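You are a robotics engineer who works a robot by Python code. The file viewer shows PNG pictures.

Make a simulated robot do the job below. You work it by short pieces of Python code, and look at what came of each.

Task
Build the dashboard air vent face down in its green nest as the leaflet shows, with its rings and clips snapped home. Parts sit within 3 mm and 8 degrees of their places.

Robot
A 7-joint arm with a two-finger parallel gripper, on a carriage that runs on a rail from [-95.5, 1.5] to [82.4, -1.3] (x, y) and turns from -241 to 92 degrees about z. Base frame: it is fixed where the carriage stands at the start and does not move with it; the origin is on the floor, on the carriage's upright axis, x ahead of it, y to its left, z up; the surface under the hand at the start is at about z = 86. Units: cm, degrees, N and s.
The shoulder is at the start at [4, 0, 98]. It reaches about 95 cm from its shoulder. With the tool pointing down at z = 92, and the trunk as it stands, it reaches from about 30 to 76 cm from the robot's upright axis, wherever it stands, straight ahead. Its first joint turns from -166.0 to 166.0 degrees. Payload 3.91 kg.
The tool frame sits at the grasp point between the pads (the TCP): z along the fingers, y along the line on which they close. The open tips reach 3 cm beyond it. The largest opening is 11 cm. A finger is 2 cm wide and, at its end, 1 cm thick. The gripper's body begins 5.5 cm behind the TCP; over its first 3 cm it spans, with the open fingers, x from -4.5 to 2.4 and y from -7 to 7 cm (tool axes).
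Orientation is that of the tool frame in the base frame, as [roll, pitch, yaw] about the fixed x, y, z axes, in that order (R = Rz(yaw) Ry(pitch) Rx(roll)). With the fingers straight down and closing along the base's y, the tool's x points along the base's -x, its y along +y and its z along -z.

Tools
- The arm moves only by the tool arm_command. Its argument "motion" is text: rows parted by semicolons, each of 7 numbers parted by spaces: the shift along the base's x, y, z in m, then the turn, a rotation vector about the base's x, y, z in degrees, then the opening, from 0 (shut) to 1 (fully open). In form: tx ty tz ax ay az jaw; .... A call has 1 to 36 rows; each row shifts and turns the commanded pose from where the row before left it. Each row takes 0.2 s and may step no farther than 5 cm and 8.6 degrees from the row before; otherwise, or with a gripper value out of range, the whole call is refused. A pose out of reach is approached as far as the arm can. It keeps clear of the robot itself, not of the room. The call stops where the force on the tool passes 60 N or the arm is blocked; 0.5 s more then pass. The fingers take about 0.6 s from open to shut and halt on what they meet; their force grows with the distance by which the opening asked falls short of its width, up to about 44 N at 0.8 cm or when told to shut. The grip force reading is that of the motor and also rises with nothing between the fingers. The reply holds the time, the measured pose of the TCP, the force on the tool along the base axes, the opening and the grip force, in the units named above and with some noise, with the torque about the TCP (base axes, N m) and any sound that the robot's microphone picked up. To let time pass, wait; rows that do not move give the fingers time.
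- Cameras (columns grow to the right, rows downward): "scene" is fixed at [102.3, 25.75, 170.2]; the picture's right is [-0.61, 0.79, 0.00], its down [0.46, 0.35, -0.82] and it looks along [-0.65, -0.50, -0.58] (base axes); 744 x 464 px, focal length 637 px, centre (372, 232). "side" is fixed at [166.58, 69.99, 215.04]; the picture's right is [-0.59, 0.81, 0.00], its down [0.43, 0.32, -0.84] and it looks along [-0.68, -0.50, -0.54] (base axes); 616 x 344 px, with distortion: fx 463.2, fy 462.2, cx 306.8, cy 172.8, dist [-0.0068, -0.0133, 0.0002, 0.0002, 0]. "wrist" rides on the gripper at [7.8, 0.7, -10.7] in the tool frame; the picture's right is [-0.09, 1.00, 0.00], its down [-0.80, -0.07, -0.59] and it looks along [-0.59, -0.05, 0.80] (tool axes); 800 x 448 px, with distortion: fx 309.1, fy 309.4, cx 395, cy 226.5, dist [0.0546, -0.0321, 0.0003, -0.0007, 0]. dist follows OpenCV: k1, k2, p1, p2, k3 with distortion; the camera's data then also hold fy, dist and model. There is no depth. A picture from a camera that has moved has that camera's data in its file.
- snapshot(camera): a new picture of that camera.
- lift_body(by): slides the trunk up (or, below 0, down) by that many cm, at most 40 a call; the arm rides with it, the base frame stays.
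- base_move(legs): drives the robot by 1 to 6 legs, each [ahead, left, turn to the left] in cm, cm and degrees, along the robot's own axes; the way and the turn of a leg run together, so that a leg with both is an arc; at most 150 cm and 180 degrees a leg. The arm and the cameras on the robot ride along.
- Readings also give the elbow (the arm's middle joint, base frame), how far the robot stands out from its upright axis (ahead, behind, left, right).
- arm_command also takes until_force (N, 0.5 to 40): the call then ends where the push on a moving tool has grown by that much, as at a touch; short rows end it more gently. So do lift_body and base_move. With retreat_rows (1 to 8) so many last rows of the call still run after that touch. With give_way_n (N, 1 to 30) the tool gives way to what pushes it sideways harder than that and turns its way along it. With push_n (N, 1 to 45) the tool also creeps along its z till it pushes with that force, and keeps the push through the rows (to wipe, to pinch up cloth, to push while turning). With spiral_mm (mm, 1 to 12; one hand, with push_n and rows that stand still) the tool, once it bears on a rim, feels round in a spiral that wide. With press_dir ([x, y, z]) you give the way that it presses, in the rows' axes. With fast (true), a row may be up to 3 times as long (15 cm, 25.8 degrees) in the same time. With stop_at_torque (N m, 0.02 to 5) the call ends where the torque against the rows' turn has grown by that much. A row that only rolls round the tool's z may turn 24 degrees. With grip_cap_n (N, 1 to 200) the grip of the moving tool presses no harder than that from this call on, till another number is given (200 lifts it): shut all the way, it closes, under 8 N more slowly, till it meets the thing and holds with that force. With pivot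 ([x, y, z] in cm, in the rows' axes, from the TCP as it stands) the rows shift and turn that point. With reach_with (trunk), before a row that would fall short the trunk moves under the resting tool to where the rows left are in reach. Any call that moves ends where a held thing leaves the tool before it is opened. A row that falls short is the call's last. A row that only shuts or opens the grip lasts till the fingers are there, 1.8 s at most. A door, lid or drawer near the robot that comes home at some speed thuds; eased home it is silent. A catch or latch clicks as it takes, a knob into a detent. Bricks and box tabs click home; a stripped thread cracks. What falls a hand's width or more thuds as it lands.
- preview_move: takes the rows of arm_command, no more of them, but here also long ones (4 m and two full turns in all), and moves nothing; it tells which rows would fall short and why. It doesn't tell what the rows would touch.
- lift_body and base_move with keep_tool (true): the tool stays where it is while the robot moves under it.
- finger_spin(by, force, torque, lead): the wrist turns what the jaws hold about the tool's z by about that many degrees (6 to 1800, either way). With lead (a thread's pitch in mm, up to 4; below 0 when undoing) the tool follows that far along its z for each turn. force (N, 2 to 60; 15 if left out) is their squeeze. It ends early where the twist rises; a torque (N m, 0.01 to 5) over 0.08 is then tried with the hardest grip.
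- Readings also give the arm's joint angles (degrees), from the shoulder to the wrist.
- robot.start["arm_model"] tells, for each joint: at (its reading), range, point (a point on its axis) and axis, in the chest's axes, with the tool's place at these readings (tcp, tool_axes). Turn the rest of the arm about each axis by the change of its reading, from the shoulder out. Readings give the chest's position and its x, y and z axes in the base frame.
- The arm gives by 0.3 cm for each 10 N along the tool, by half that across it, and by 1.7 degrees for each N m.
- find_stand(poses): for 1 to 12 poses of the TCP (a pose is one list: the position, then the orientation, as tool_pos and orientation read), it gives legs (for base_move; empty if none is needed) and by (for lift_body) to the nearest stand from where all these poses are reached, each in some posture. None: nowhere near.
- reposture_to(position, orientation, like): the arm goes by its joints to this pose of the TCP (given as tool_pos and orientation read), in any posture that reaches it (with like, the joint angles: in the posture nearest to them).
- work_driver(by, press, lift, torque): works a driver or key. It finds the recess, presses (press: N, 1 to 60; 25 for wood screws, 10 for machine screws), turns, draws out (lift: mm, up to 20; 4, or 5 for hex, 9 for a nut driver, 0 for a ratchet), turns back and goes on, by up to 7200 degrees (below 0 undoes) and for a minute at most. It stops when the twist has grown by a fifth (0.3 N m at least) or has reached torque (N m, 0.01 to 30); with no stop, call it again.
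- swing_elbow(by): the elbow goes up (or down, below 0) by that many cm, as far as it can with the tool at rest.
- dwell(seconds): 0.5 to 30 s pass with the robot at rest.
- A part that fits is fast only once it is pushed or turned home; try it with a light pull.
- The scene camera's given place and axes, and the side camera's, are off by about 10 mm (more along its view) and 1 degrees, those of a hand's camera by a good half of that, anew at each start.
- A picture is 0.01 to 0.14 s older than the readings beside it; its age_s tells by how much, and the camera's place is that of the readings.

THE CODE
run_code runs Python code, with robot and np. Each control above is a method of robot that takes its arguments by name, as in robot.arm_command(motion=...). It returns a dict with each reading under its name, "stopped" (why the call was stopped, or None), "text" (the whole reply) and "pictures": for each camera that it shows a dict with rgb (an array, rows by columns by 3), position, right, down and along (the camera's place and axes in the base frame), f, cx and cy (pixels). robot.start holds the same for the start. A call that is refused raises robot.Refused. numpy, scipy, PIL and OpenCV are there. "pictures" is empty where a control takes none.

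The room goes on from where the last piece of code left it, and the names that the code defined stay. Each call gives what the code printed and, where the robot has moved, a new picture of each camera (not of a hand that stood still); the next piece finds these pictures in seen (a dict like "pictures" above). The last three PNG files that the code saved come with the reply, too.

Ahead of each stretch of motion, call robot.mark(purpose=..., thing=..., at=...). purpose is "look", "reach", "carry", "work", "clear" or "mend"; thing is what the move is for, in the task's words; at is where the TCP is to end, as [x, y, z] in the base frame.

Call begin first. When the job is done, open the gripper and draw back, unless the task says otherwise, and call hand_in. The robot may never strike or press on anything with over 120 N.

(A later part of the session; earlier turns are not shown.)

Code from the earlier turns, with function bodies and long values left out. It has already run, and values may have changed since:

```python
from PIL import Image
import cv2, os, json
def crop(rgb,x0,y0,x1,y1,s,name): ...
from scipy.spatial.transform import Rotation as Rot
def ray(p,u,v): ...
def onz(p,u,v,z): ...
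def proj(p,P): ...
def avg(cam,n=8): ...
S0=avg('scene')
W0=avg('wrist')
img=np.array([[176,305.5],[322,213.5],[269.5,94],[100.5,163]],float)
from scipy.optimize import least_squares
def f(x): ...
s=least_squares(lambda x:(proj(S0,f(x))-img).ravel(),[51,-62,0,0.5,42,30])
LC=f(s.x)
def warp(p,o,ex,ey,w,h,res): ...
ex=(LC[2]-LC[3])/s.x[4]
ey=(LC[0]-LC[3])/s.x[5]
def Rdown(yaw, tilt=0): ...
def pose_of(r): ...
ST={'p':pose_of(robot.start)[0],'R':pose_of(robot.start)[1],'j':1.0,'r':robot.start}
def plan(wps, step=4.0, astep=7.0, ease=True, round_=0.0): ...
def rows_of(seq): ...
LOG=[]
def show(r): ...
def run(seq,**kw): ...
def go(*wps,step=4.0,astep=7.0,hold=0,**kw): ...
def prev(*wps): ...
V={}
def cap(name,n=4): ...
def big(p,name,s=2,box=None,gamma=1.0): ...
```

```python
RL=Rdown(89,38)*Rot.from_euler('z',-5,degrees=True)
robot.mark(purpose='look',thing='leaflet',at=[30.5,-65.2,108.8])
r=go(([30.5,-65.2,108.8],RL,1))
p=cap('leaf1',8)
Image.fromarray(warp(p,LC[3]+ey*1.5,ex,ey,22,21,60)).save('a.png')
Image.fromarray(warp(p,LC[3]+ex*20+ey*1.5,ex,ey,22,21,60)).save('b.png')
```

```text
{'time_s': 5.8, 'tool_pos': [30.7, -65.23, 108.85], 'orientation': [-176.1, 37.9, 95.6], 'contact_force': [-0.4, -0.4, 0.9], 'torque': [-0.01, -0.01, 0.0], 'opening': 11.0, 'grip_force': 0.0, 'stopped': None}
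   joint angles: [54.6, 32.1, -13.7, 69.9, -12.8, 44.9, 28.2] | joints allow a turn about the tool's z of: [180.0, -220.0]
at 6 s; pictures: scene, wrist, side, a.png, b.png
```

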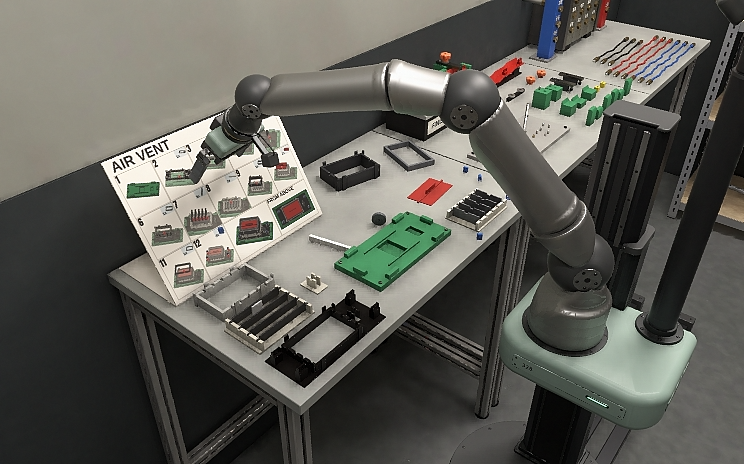

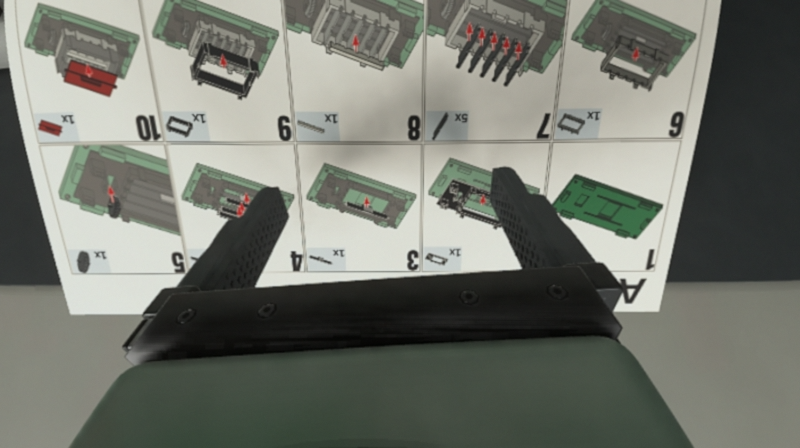

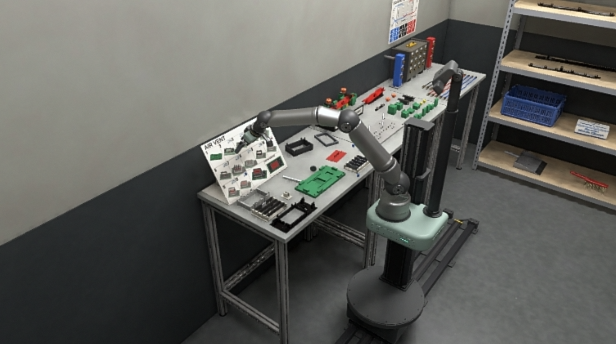

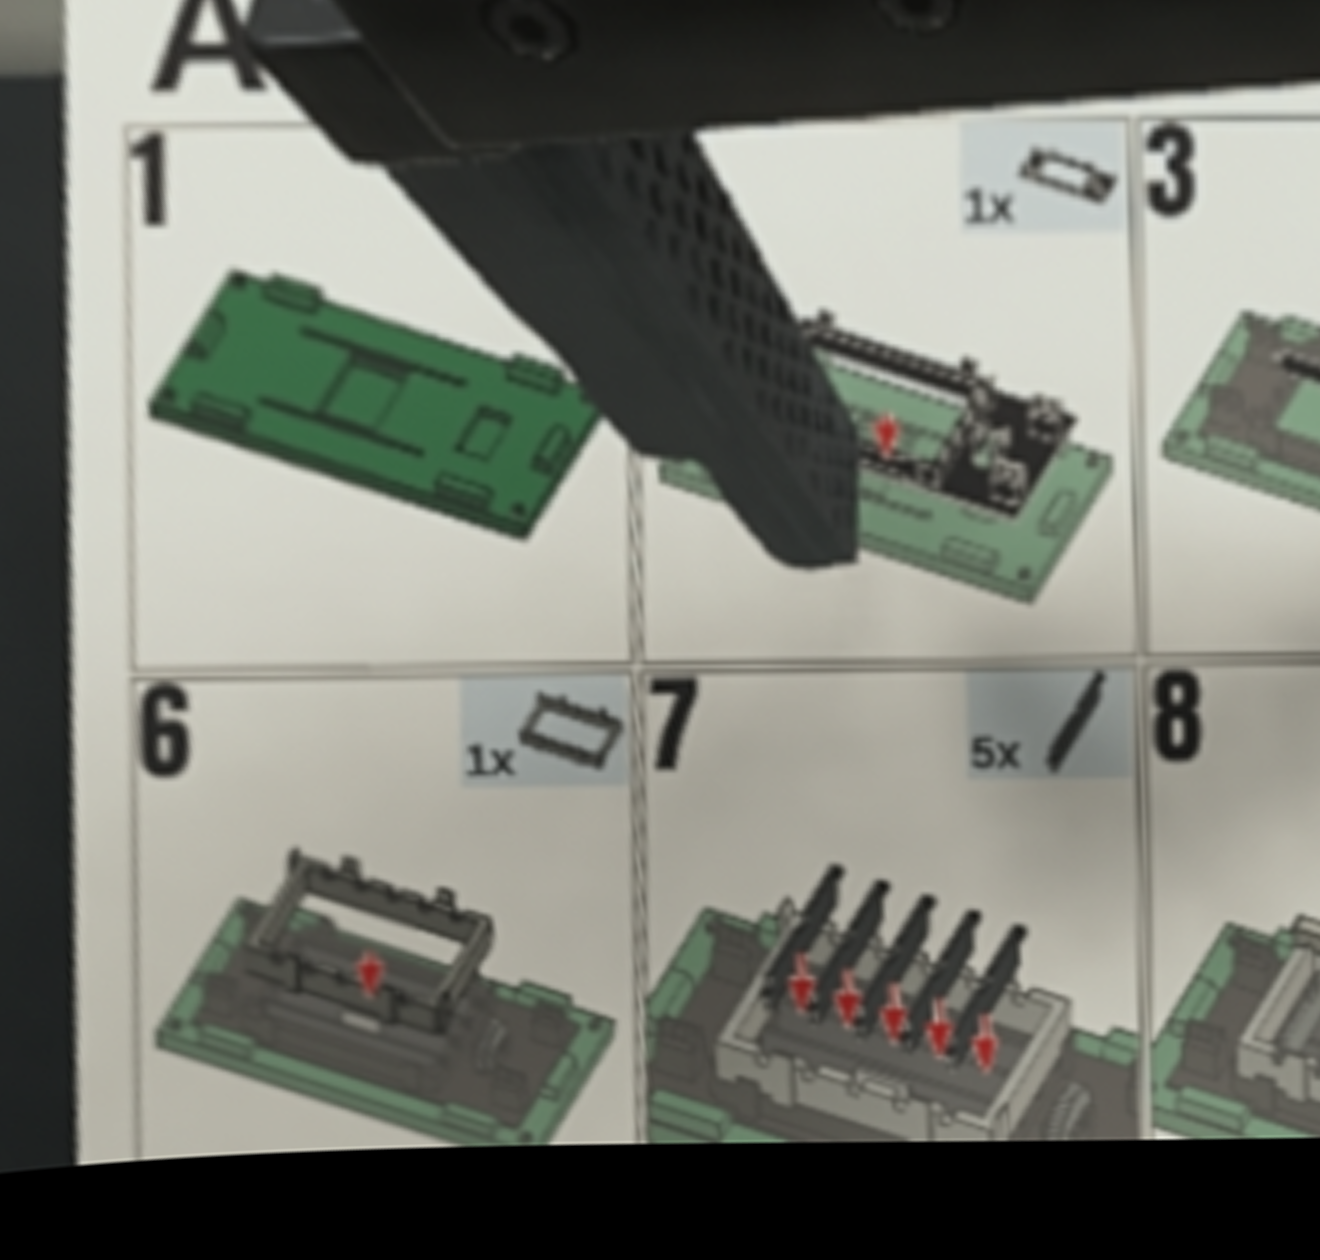

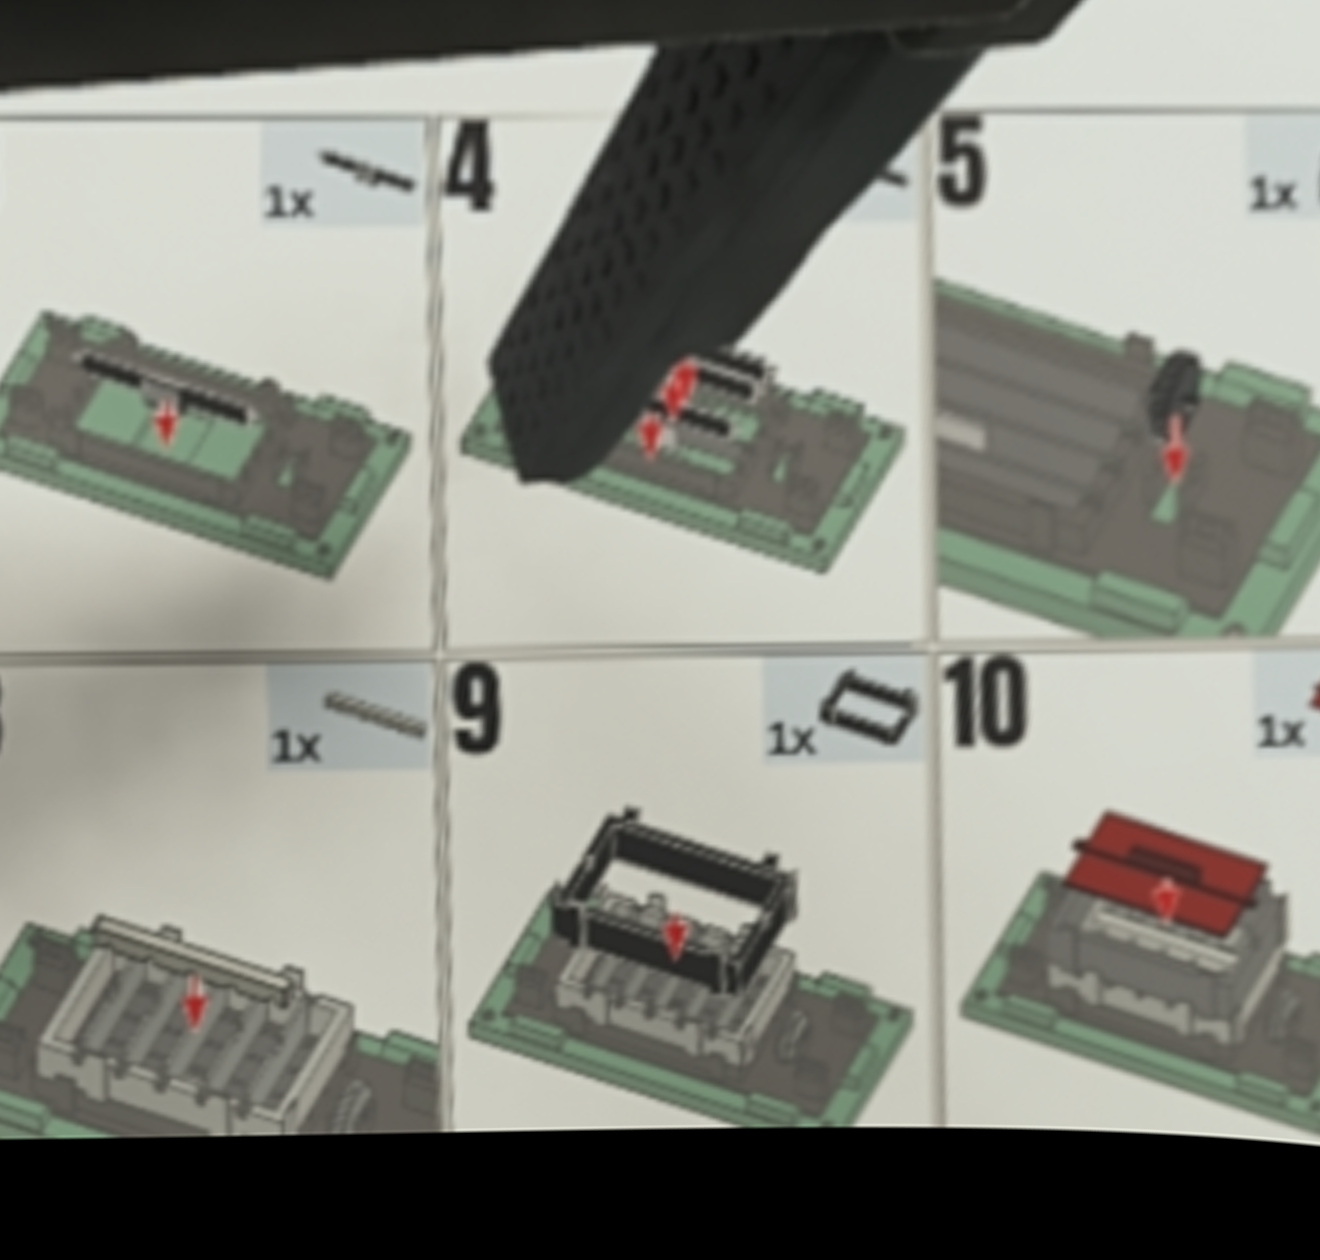

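```python
def sharp(a,sig=3,amt=1.0):
    b=cv2.GaussianBlur(a.astype(np.float32),(0,0),sig); return np.clip(a+amt*(a-b),0,255).astype(np.uint8)
p=cap('leaf1',16)
Image.fromarray(sharp(warp(p,LC[3]+ex*18.5+ey*3,ex,ey,16,9,100),7,1.2)).save('a.png')
Image.fromarray(sharp(warp(p,LC[3]+ex*1.5+ey*12.3,ex,ey,17,8.5,95),7,1.2)).save('b.png')
Image.fromarray(sharp(warp(p,LC[3]+ex*18.5+ey*12.3,ex,ey,17,8.5,95),7,1.2)).save('c.png')
```

```text
at 6 s; pictures: a.png, b.png, c.png
```

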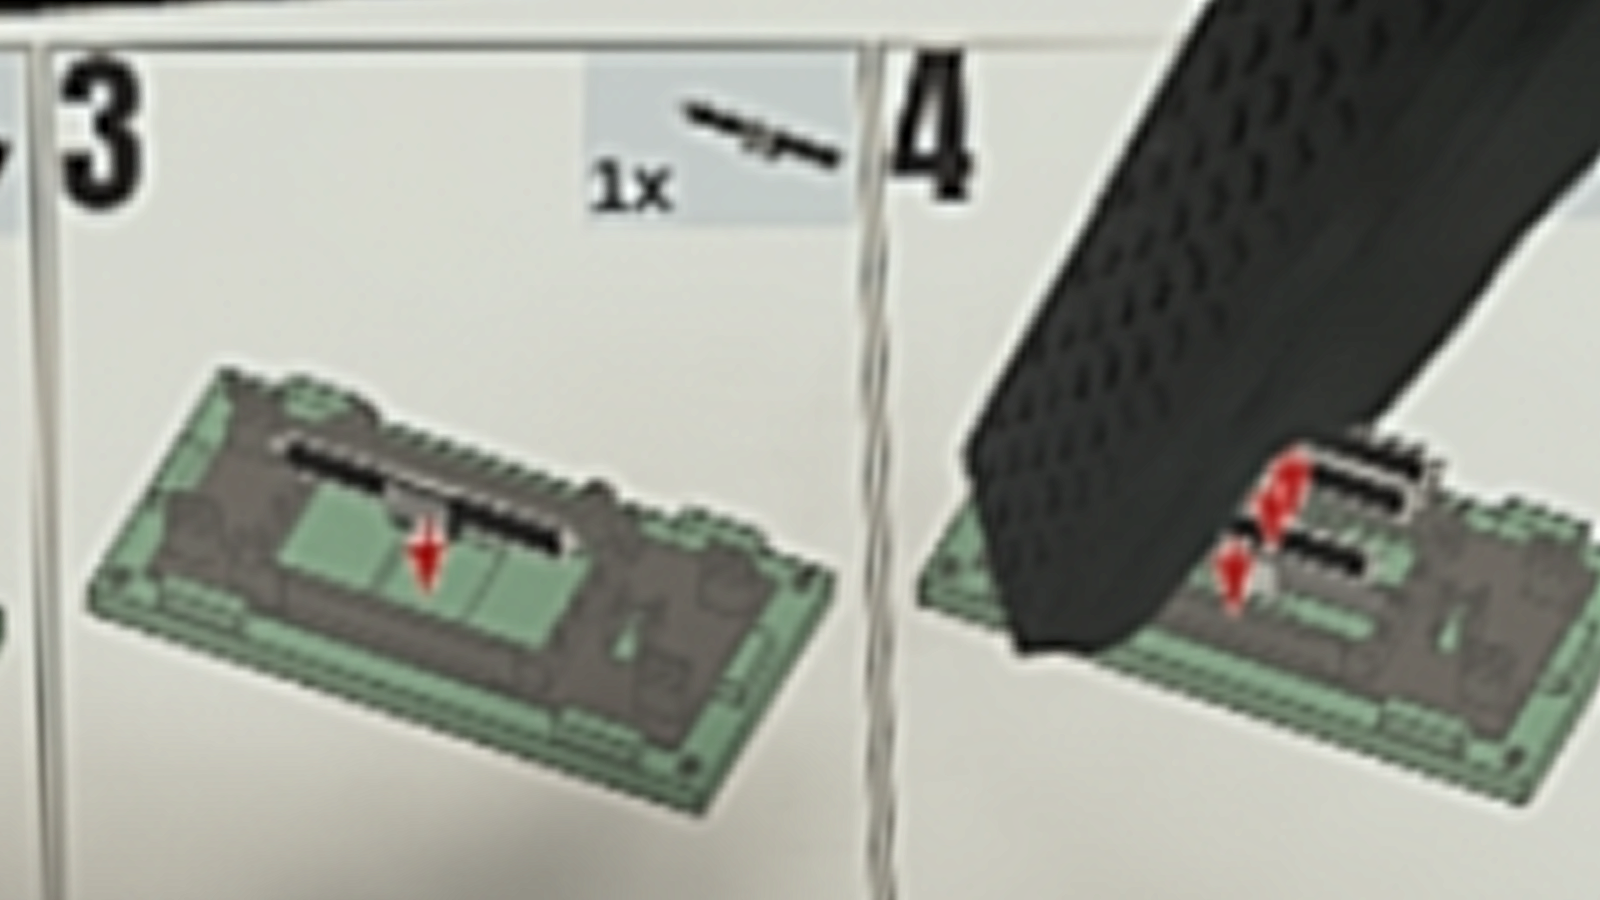

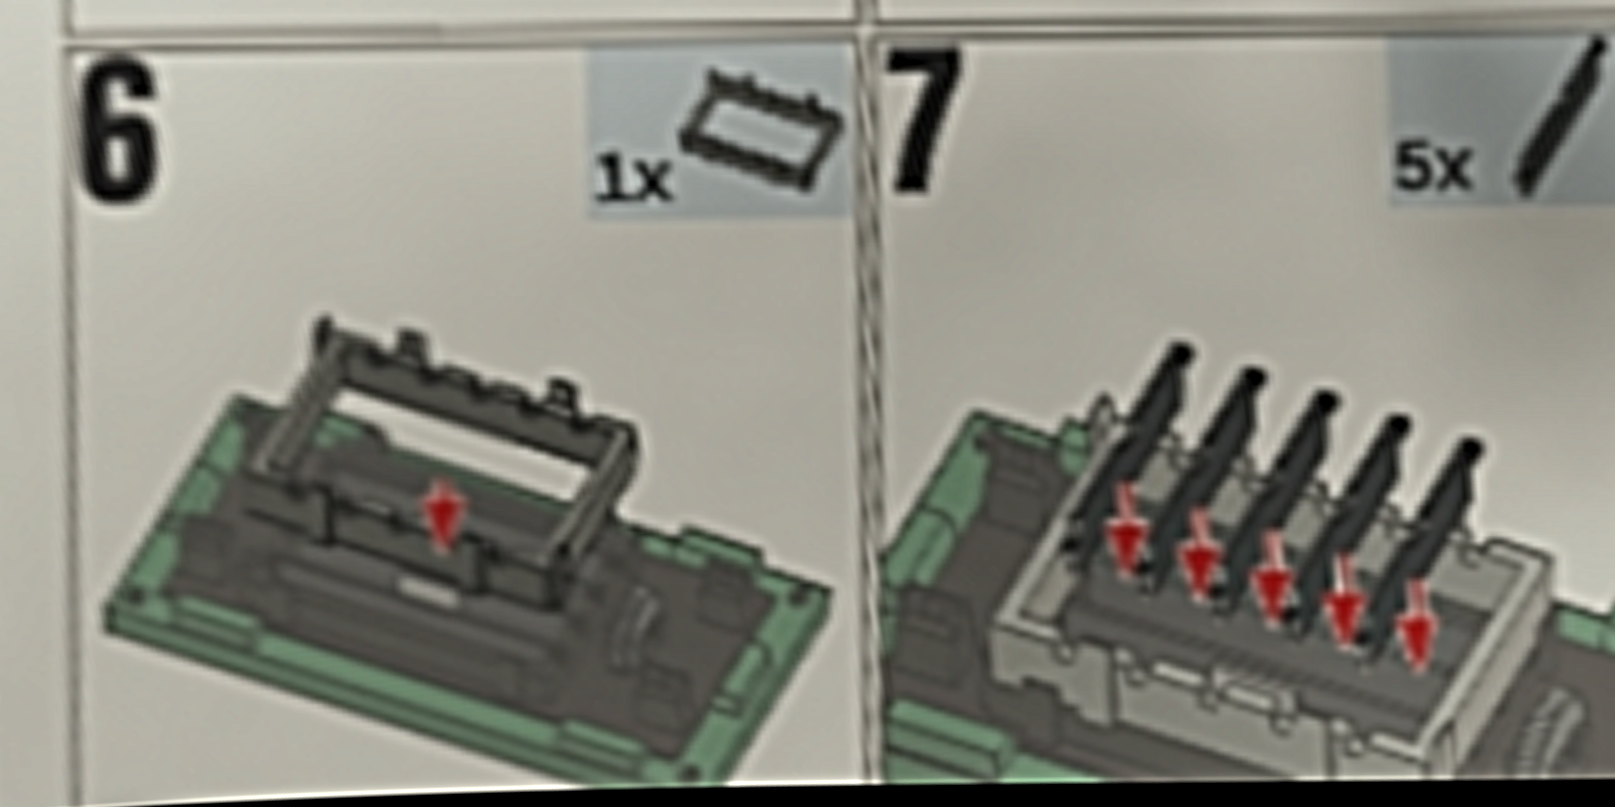

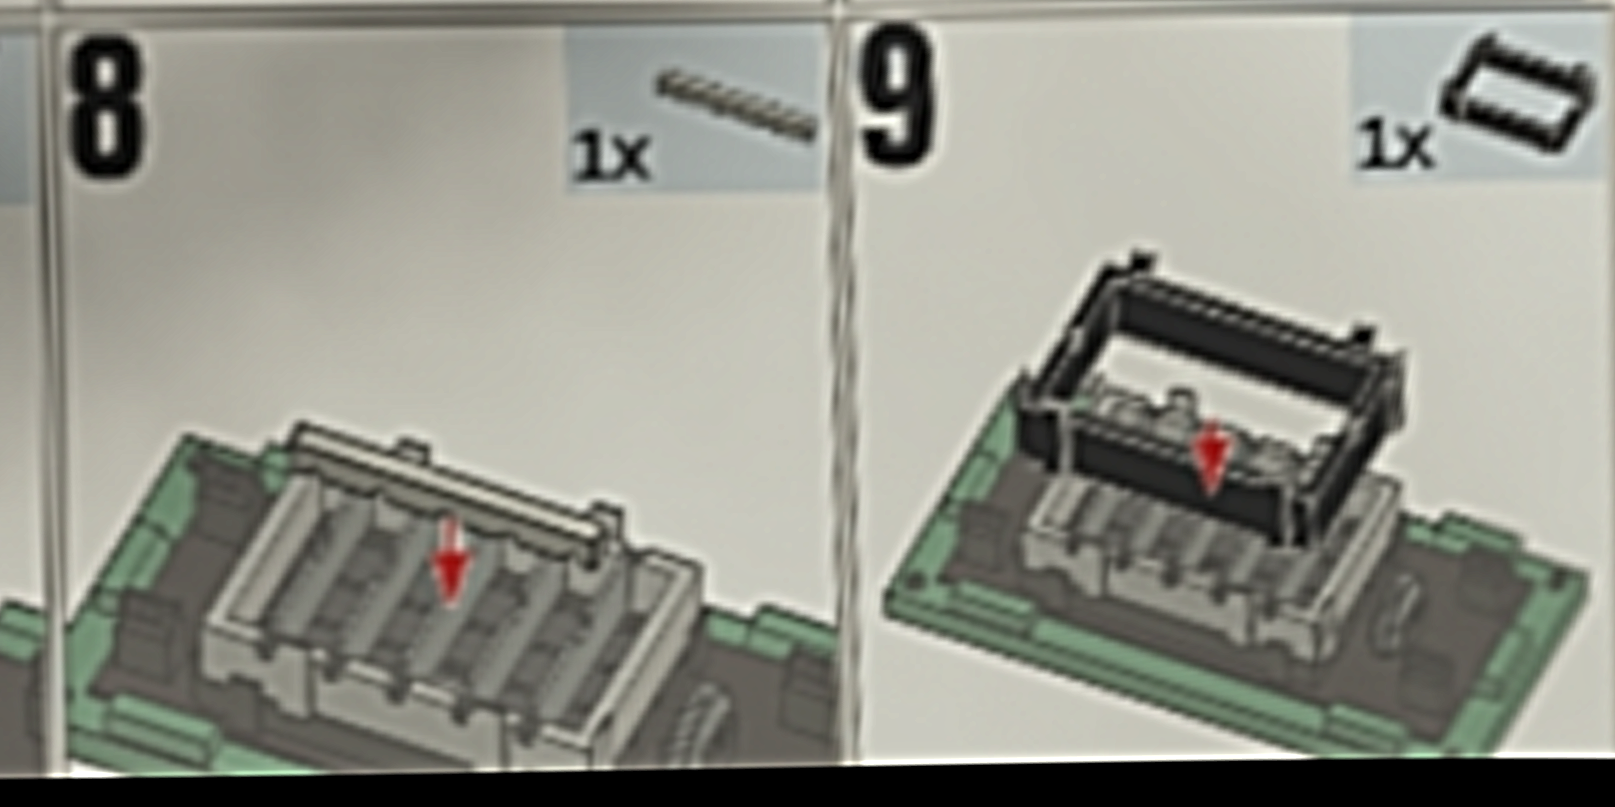

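```python
robot.mark(purpose='look',thing='leaflet, bottom row',at=[30.5,-60.2,100.2])
r=go(([30.5,-60.2,100.2],RL,1))
p=cap('leaf2',16)
Image.fromarray(sharp(warp(p,LC[3]+ex*1.5+ey*20.5,ex,ey,18,10,90),7,1.2)).save('a.png')
Image.fromarray(sharp(warp(p,LC[3]+ex*18.5+ey*20.5,ex,ey,13,10,110),7,1.2)).save('b.png')
Image.fromarray(sharp(warp(p,LC[3]+ex*31+ey*20.5,ex,ey,13,10,110),7,1.2)).save('c.png')
```

```text
{'time_s': 7.1, 'tool_pos': [30.71, -60.07, 100.23], 'orientation': [-176.2, 38.0, 95.5], 'contact_force': [0.3, 0.2, 0.2], 'torque': [0.01, -0.02, -0.05], 'opening': 11.0, 'grip_force': 0.2, 'stopped': None}
   joint angles: [46.4, 28.6, -19.3, 90.6, -18.3, 29.6, 38.4] | joints allow a turn about the tool's z of: [190.0, -240.0]
at 7 s; pictures: scene, wrist, side, a.png, b.png, c.png
```

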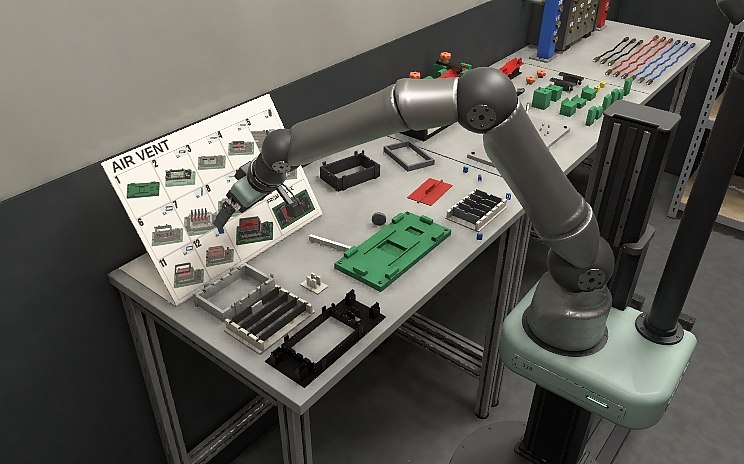

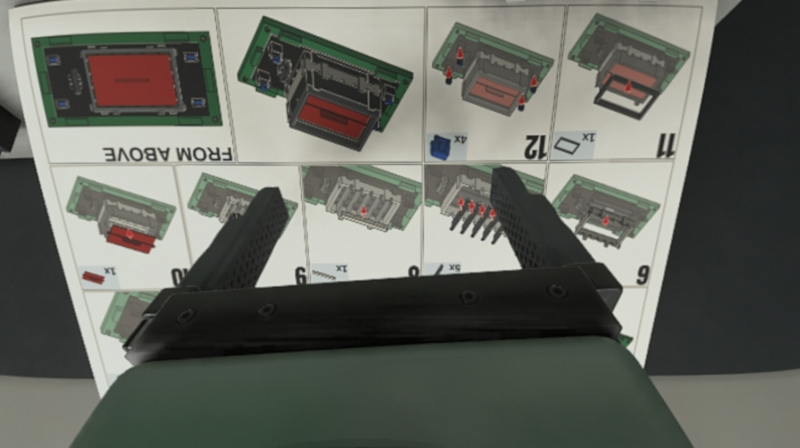

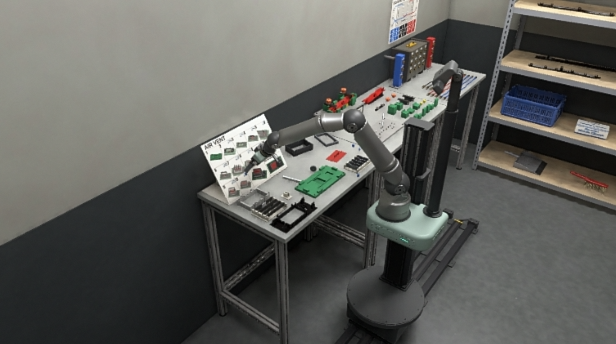

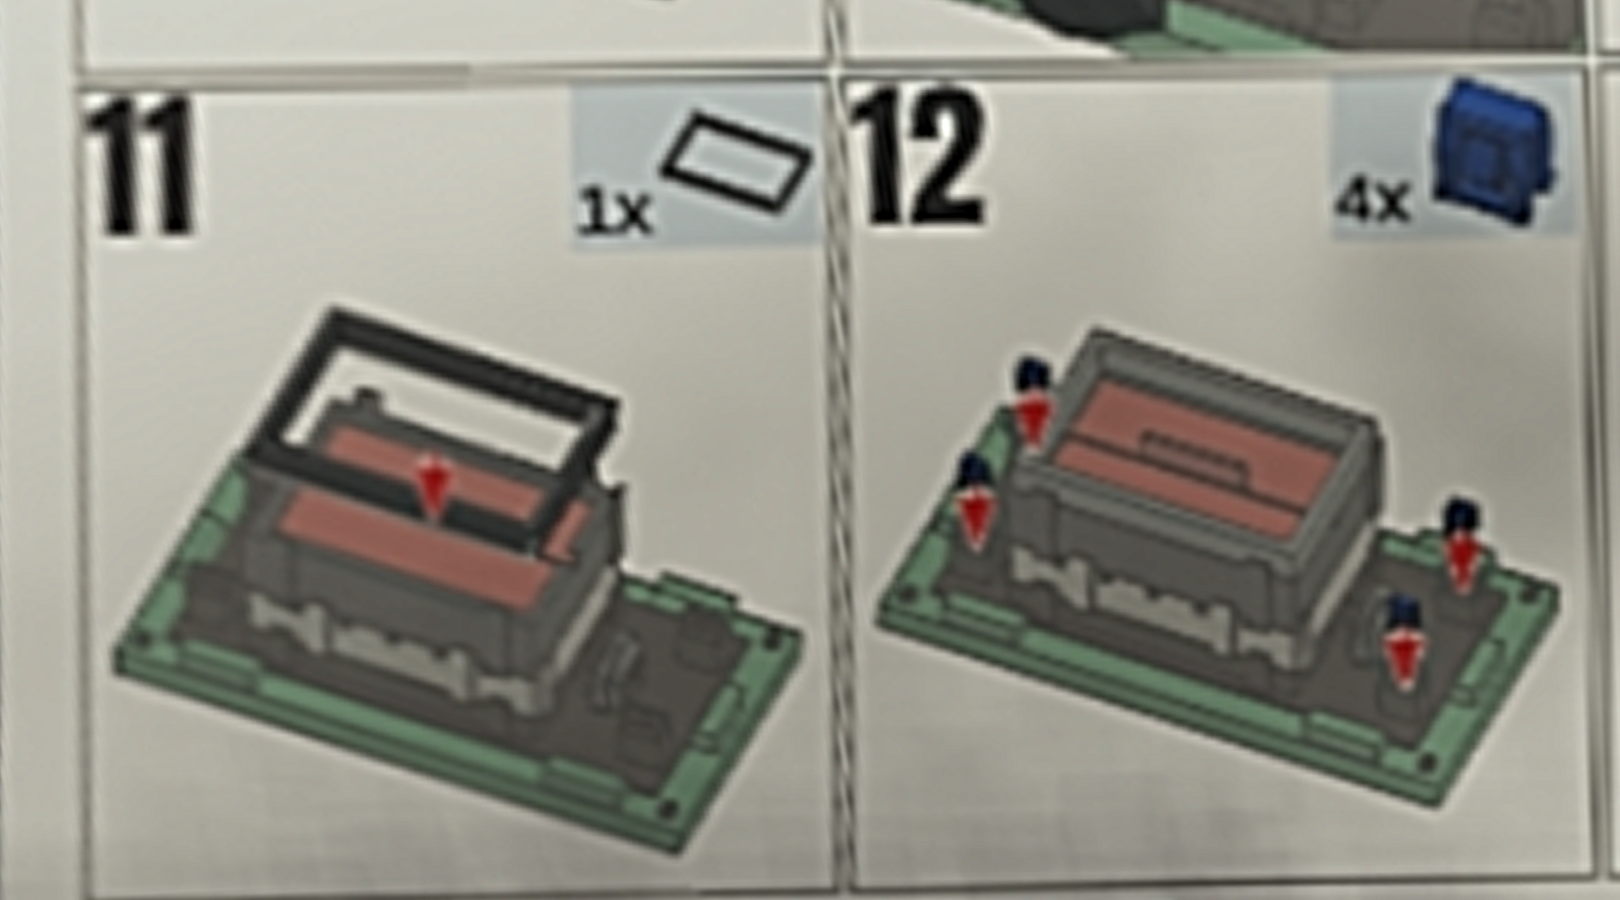

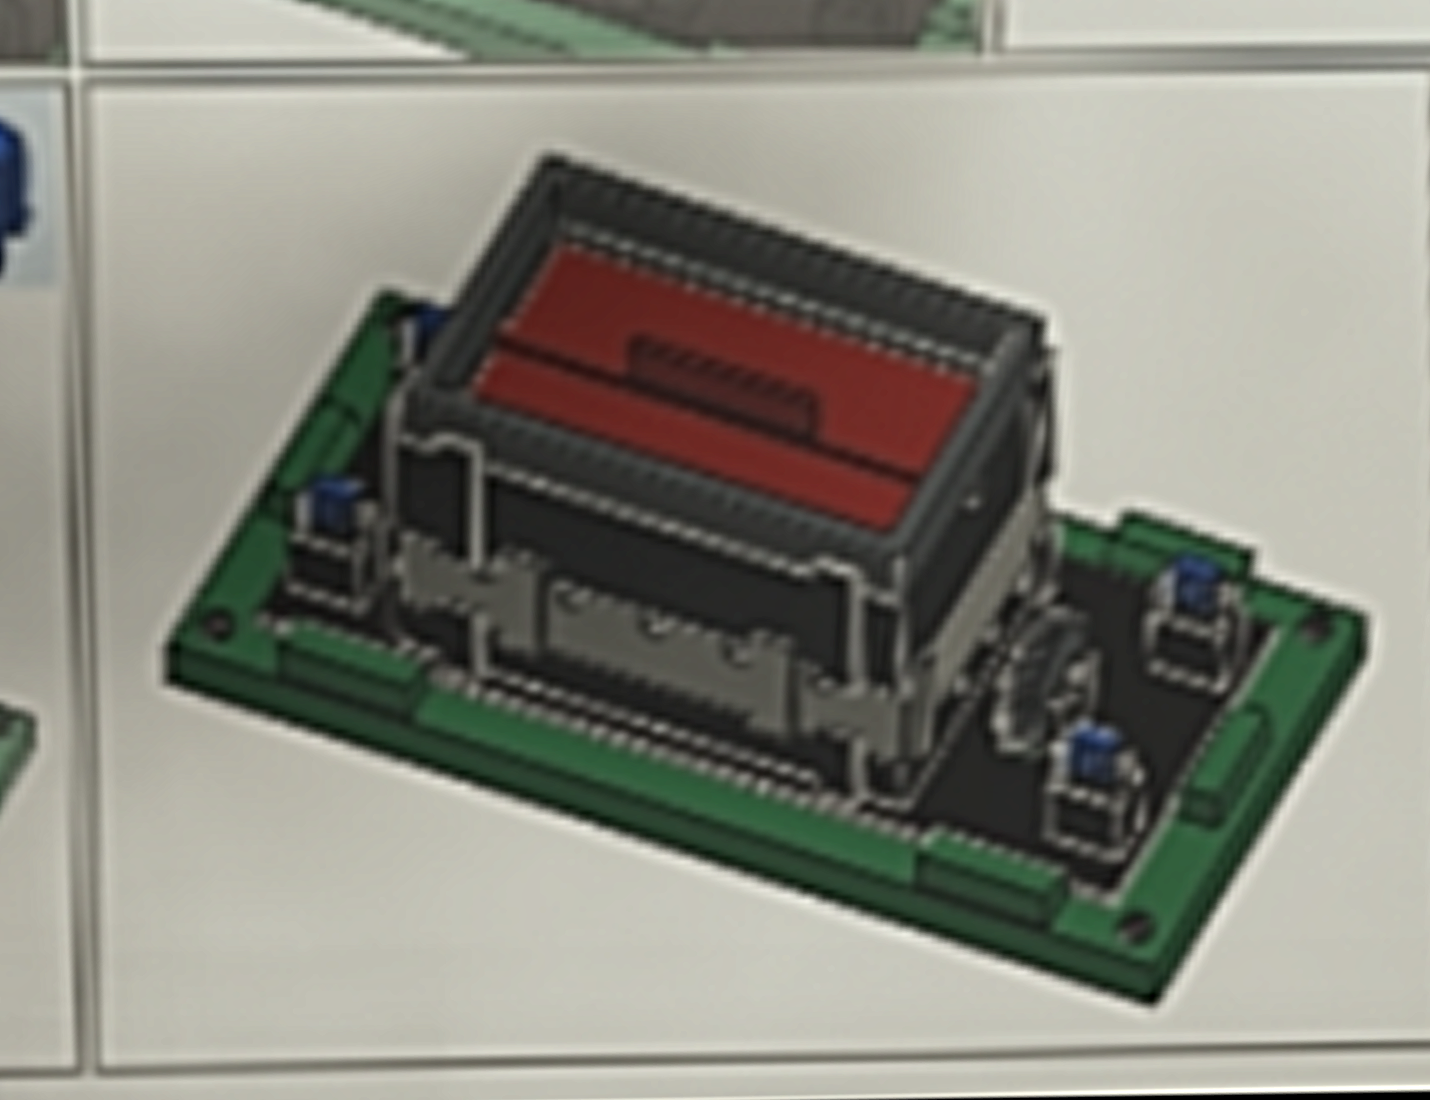

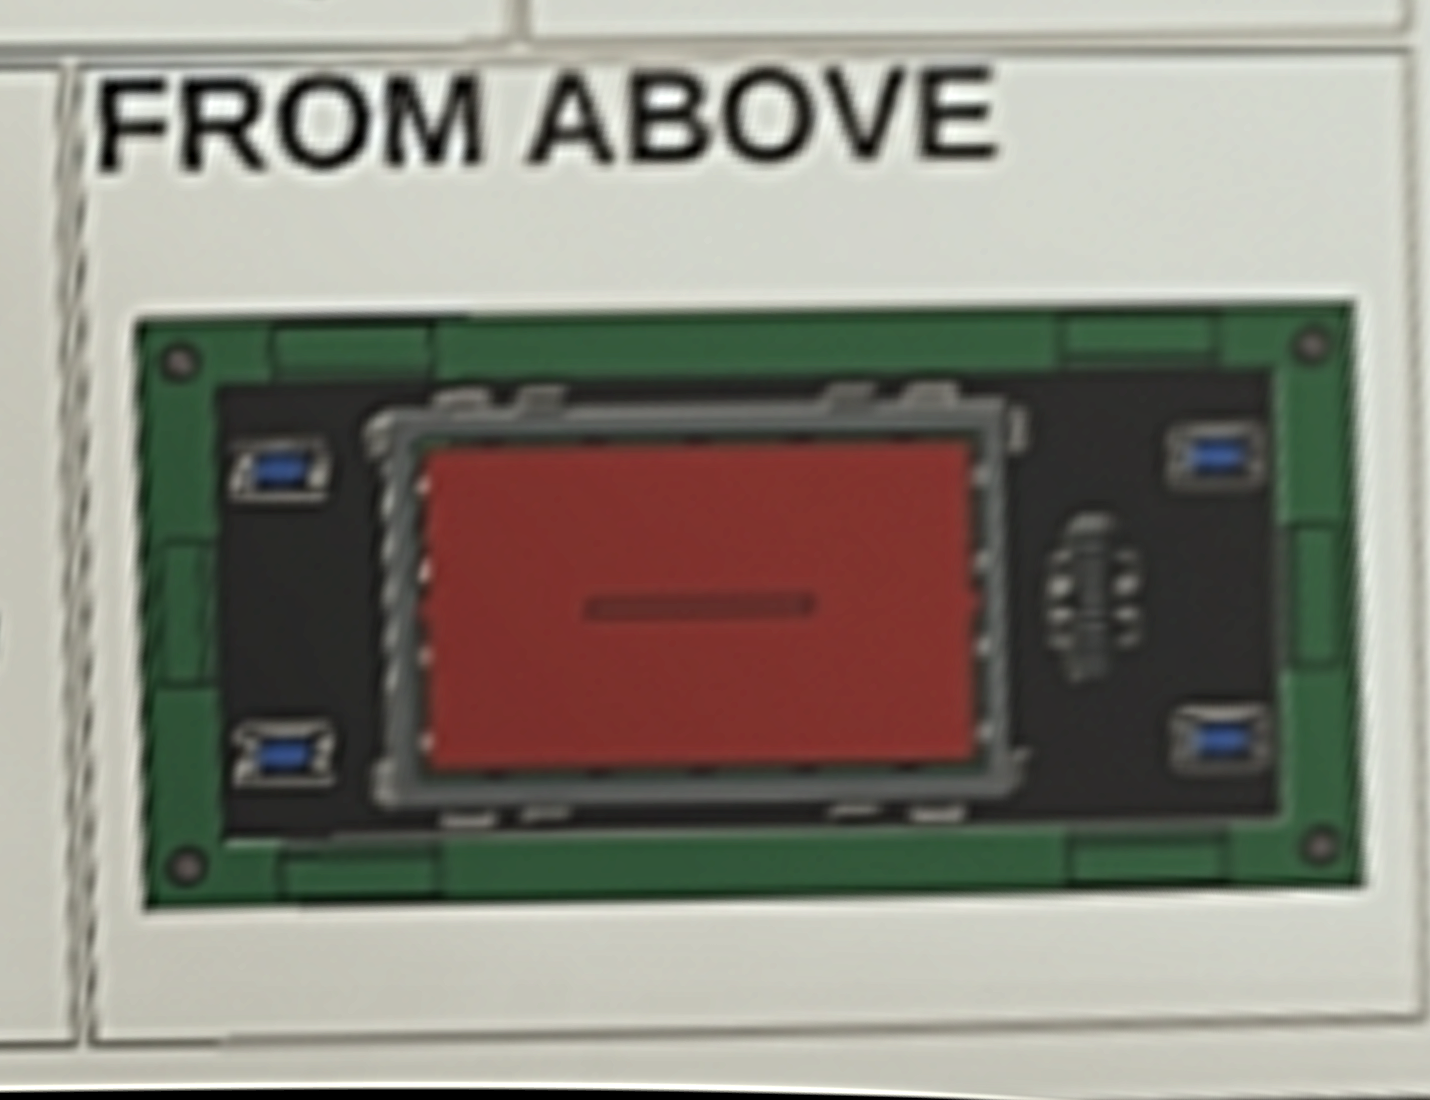

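```python
robot.mark(purpose='reach',thing='bezel (front frame)',at=[41,-33,90])
r=go(([40.5,-43.5,98.5],Rdown(110),1))
p=cap('rack1',8); big(p,'a.png',3,(150,0,680,290),0.7)
```

```text
{'time_s': 9.0, 'tool_pos': [40.4, -43.63, 98.79], 'orientation': [-179.9, 0.1, 109.9], 'contact_force': [-0.2, 0.5, -0.4], 'torque': [0.0, -0.02, -0.02], 'opening': 11.0, 'grip_force': 0.1, 'stopped': None}
   joint angles: [50.1, 29.5, 0.2, 82.5, -0.2, 67.9, 20.1] | joints allow a turn about the tool's z of: [190.0, -230.0]
at 9 s; pictures: scene, wrist, side, a.png
```

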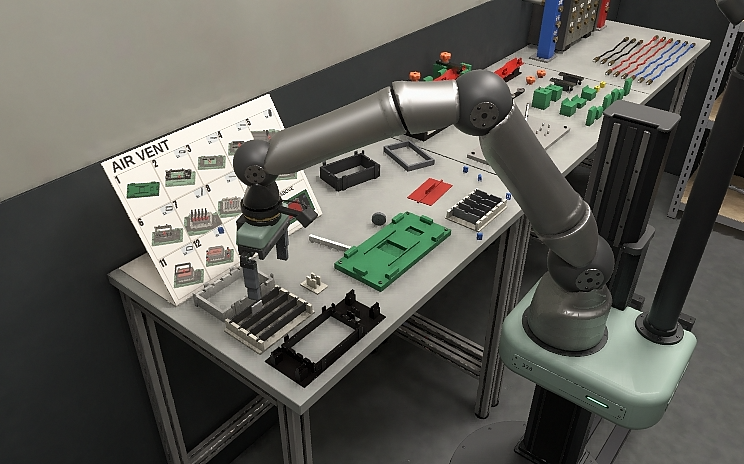

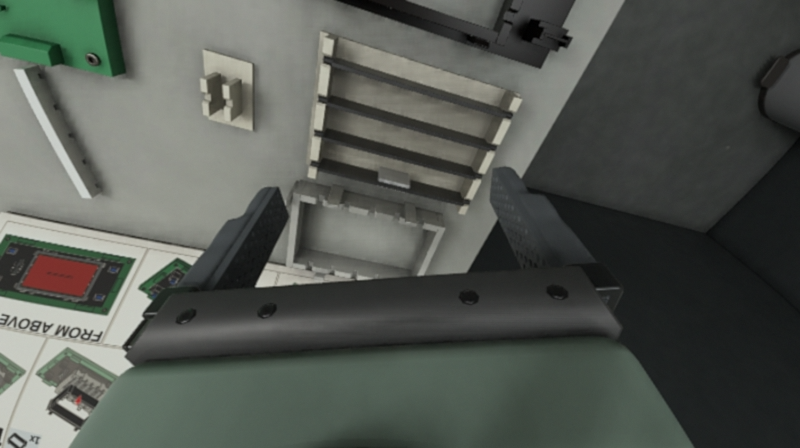

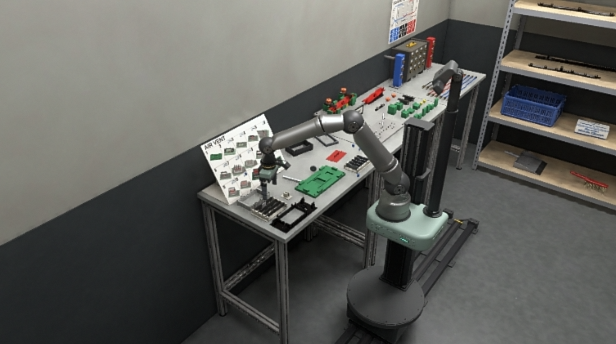

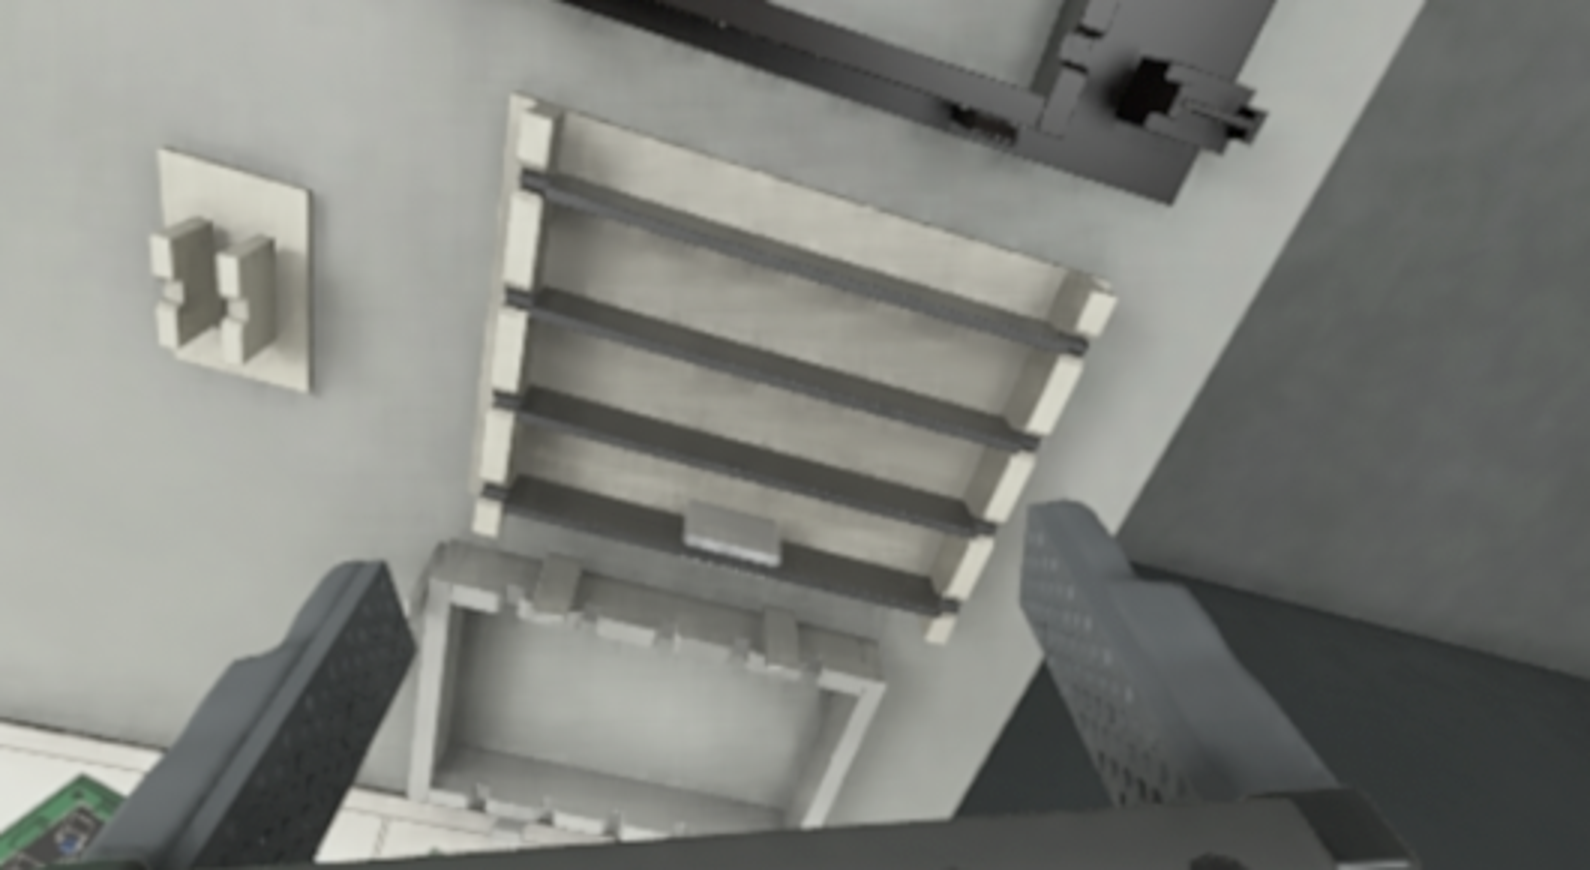

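```python
r=go(([37.5,-33,99.5],Rdown(180),1))
p=cap('bez1',8); big(p,'a.png',4,(150,0,550,290),0.6)
```

```text
{'time_s': 11.8, 'tool_pos': [37.43, -33.12, 99.47], 'orientation': [-179.8, 0.1, 179.9], 'contact_force': [-0.2, -0.2, -1.1], 'torque': [0.0, -0.03, 0.01], 'opening': 11.0, 'grip_force': 0.1, 'stopped': None}
   joint angles: [55.7, 15.3, 13.0, 103.4, -4.0, 61.5, -41.0] | joints allow a turn about the tool's z of: [220.0, -140.0]
at 12 s; pictures: scene, wrist, side, a.png
```

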